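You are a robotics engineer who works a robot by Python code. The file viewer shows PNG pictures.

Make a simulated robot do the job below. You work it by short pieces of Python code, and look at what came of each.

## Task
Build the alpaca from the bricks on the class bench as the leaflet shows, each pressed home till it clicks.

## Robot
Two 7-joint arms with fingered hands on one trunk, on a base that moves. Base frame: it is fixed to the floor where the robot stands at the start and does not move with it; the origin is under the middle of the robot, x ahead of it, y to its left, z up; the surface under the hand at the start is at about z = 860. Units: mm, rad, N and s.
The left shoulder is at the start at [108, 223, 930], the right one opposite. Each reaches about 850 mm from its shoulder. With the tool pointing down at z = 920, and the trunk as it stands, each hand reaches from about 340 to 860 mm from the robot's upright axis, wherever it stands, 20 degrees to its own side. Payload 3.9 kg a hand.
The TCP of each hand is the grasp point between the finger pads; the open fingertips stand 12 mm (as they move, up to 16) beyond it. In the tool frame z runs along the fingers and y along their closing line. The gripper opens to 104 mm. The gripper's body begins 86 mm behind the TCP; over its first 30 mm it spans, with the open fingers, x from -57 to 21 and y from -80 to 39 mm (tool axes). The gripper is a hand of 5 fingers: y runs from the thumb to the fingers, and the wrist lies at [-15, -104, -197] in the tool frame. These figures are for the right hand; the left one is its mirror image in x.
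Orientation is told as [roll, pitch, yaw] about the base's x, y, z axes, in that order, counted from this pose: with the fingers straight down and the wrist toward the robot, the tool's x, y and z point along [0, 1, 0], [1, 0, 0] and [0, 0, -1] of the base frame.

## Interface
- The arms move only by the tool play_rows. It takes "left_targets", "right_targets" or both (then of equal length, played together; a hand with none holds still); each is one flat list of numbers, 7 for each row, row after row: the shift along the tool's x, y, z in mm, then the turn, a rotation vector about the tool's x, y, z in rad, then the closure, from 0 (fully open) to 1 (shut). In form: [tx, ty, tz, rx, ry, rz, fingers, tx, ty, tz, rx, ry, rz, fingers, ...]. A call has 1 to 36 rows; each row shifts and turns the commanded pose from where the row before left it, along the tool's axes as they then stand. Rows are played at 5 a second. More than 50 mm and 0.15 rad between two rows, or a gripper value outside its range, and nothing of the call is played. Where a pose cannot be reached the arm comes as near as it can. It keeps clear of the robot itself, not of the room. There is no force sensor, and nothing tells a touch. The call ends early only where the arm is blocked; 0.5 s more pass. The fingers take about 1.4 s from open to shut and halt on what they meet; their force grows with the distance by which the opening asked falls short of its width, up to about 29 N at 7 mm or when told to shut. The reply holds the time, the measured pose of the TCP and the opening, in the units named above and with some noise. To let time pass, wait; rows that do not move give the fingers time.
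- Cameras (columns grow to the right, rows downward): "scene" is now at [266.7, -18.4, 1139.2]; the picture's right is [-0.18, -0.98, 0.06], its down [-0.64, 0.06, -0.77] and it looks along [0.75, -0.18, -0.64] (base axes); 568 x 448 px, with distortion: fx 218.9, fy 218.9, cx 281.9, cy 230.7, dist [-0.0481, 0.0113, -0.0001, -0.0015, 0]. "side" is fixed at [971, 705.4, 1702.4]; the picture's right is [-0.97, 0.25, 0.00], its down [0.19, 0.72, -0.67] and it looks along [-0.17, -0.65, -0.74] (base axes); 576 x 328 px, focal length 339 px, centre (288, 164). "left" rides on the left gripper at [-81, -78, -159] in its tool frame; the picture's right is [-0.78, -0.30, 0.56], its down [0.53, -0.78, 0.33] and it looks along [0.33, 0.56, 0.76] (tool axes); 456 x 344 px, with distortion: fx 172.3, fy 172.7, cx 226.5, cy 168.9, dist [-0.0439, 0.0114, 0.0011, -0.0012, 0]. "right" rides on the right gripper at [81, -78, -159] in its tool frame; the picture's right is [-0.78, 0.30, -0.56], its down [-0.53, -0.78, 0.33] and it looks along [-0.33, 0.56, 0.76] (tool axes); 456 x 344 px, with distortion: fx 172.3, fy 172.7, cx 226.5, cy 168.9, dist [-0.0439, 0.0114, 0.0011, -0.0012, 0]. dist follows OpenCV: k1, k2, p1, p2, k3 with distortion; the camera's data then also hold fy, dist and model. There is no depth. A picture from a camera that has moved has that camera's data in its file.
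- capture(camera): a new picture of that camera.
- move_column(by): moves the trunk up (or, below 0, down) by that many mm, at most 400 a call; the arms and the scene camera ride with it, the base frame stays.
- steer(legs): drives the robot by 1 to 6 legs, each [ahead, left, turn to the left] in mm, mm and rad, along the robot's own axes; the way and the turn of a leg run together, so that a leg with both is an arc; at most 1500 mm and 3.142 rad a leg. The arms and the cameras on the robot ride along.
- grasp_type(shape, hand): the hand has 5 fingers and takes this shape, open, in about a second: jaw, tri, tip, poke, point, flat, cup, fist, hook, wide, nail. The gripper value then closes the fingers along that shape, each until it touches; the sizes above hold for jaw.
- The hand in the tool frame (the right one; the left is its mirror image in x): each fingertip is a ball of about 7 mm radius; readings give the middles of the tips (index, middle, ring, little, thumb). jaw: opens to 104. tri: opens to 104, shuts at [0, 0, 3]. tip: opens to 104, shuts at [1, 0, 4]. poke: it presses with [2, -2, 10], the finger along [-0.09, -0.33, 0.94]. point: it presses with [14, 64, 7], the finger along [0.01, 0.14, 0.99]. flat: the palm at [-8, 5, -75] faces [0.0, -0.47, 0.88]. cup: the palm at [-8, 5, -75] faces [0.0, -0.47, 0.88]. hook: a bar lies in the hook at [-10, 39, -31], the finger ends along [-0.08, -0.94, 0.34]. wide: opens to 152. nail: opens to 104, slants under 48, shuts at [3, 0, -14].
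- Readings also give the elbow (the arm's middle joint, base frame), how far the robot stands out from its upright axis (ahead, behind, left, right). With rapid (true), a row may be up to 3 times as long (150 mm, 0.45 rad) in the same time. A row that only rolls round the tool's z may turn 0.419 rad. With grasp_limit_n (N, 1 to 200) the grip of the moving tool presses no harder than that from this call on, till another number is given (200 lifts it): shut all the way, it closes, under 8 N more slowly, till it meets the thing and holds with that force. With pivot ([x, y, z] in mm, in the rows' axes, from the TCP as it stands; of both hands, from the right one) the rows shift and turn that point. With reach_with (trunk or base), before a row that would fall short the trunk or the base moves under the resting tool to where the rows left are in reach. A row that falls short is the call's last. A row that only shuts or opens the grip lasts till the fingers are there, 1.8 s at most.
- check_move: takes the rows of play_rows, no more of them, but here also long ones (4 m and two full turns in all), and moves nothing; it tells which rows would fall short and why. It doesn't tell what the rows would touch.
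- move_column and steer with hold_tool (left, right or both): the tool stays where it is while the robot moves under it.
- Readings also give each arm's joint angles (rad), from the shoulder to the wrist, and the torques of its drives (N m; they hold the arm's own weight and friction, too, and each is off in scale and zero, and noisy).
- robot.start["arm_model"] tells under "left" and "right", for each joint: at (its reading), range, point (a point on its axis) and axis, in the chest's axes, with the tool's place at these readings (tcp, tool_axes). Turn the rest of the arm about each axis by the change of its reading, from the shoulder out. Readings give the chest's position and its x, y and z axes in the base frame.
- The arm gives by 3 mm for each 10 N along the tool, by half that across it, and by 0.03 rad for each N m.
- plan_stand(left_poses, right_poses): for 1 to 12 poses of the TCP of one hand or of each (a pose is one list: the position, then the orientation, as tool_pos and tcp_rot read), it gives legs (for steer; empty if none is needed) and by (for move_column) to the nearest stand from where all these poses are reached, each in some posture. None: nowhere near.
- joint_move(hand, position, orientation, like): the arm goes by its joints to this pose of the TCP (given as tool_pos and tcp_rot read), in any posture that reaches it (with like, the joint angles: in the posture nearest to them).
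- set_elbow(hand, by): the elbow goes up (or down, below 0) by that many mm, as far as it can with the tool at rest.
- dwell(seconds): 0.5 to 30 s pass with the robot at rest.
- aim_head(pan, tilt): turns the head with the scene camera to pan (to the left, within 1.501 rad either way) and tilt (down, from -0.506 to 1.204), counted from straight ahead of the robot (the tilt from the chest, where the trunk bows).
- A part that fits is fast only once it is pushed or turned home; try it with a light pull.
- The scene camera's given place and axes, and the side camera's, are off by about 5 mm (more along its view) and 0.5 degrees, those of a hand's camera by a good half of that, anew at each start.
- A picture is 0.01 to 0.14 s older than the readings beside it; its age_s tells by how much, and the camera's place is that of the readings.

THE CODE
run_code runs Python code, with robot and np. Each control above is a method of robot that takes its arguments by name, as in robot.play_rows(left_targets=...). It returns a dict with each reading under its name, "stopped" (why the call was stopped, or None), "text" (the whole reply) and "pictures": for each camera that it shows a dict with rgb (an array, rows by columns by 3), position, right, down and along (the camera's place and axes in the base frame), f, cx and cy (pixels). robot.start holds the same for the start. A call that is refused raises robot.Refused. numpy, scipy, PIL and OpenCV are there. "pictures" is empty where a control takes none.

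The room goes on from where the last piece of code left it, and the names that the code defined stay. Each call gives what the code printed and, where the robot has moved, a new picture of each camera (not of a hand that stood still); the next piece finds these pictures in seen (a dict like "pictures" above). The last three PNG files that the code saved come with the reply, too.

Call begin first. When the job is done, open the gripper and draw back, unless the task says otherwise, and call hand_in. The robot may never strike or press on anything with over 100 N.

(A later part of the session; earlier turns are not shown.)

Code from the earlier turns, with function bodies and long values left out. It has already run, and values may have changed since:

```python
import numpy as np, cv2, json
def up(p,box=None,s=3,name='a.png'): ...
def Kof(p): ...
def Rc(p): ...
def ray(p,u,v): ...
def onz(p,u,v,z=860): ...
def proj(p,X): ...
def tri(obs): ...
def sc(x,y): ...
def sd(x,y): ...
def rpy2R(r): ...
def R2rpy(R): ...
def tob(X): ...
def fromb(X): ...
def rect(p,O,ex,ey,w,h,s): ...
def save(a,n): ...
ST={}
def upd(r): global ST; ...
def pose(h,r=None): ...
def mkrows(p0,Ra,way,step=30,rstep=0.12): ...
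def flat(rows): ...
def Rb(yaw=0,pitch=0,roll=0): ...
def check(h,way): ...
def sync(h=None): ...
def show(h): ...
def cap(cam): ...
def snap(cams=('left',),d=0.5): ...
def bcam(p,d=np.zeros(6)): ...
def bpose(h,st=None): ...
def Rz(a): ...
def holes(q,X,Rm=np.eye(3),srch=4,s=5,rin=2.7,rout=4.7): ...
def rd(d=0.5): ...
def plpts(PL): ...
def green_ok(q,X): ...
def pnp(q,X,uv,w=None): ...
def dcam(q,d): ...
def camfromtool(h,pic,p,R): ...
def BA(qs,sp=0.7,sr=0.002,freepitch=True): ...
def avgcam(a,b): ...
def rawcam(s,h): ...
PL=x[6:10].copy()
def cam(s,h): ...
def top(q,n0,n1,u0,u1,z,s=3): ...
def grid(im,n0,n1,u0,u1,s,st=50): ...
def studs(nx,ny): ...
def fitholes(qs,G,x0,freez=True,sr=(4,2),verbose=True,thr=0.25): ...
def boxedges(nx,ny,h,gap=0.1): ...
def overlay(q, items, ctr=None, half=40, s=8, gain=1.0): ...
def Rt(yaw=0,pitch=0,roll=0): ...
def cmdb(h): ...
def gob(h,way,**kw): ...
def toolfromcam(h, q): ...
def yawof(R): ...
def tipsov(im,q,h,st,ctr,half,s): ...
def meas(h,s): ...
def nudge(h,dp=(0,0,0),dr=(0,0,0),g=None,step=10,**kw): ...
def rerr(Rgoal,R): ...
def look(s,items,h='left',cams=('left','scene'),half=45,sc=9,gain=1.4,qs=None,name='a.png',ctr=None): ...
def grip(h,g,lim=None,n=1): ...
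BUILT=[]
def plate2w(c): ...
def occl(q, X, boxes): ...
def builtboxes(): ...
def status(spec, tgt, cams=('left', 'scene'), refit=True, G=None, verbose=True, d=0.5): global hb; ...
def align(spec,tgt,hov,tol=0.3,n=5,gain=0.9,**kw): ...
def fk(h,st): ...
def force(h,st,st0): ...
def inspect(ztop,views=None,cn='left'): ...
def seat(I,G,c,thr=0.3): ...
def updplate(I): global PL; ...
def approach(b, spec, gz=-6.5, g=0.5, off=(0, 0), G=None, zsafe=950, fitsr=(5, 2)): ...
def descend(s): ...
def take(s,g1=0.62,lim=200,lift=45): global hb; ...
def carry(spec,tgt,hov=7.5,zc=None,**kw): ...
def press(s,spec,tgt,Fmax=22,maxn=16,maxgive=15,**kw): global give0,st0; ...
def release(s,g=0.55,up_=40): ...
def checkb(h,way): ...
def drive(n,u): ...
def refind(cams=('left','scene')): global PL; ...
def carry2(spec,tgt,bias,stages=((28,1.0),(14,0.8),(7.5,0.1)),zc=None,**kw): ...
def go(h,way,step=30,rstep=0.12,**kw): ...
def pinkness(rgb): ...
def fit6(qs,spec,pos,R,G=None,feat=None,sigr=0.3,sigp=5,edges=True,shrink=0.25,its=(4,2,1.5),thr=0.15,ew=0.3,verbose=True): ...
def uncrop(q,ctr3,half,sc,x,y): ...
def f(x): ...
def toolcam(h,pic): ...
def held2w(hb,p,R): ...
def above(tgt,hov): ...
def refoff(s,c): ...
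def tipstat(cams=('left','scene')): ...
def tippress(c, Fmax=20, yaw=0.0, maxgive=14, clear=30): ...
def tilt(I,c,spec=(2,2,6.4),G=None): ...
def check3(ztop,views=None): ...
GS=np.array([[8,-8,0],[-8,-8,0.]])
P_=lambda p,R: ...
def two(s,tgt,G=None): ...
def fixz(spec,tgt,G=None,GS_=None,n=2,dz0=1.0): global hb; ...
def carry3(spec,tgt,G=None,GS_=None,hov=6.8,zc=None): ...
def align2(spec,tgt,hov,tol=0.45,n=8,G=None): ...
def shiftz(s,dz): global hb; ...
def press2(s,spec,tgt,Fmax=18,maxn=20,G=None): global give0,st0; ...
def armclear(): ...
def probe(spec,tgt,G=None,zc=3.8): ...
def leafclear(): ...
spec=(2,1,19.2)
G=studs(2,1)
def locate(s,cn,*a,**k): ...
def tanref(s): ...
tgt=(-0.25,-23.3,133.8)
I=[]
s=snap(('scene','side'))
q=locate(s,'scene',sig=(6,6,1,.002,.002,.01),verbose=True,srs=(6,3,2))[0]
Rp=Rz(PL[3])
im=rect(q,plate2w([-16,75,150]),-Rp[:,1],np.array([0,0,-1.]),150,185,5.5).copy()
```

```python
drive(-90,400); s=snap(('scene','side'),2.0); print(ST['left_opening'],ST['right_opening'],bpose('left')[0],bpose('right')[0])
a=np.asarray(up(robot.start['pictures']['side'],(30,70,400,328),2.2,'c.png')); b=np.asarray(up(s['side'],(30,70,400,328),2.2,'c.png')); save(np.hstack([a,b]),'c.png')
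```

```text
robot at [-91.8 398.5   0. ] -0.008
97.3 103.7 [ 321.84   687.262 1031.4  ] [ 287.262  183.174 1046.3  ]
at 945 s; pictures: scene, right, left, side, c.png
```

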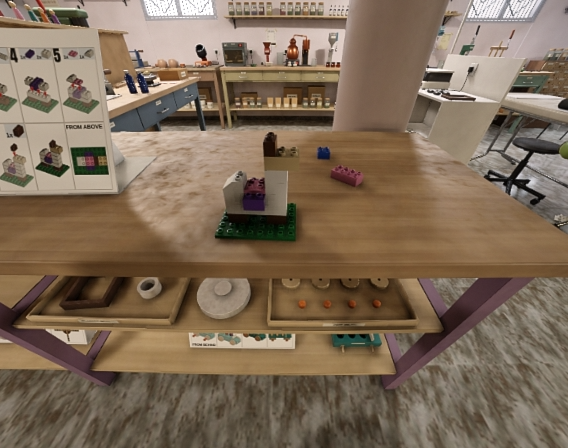

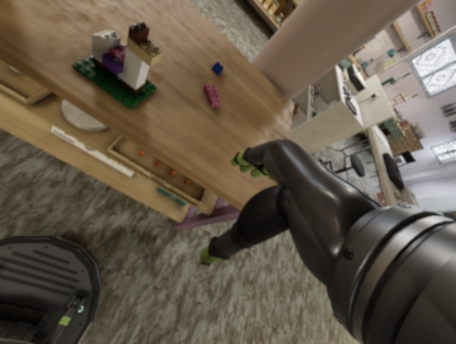

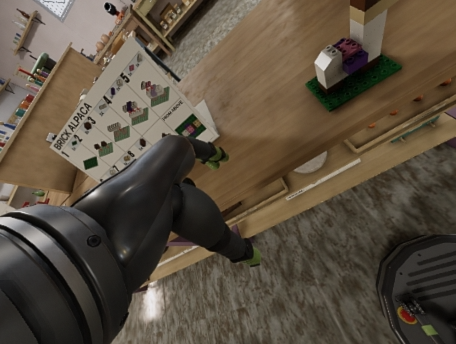

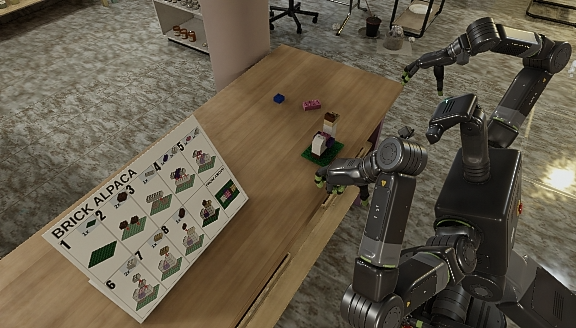

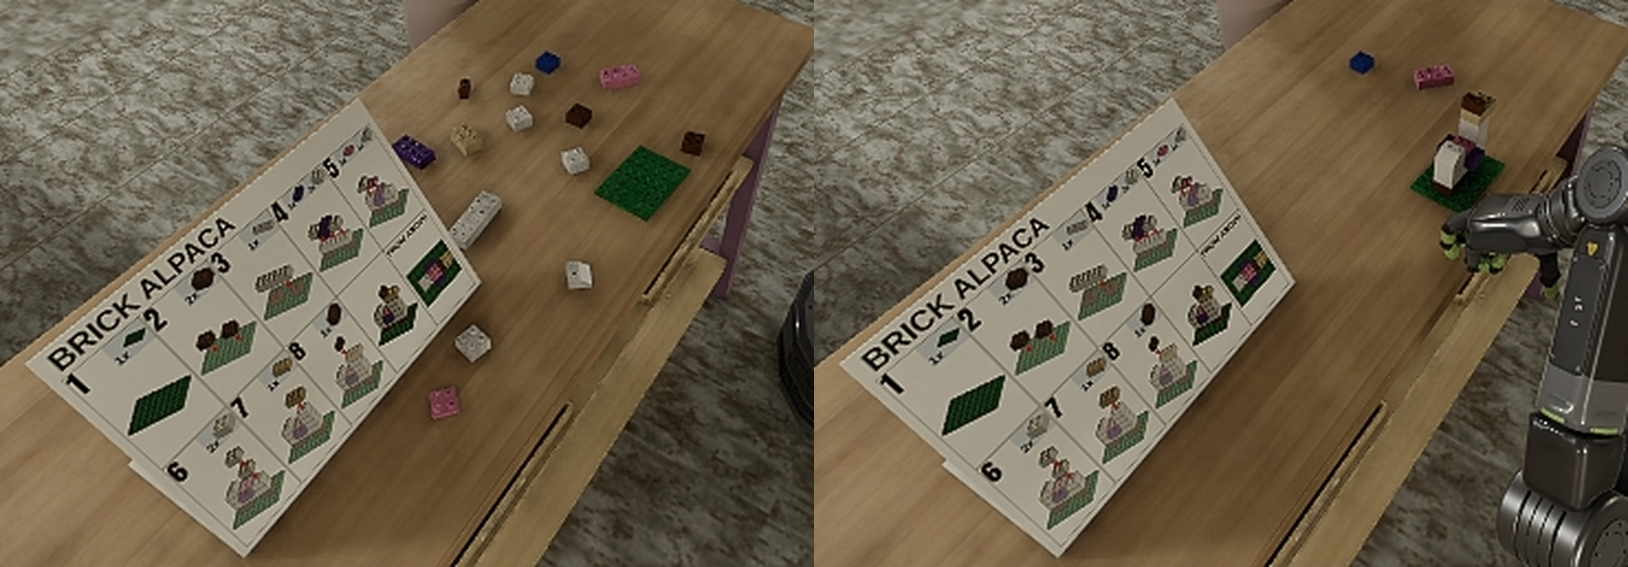

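Request:
hand_in()

```text
Handed in.
```

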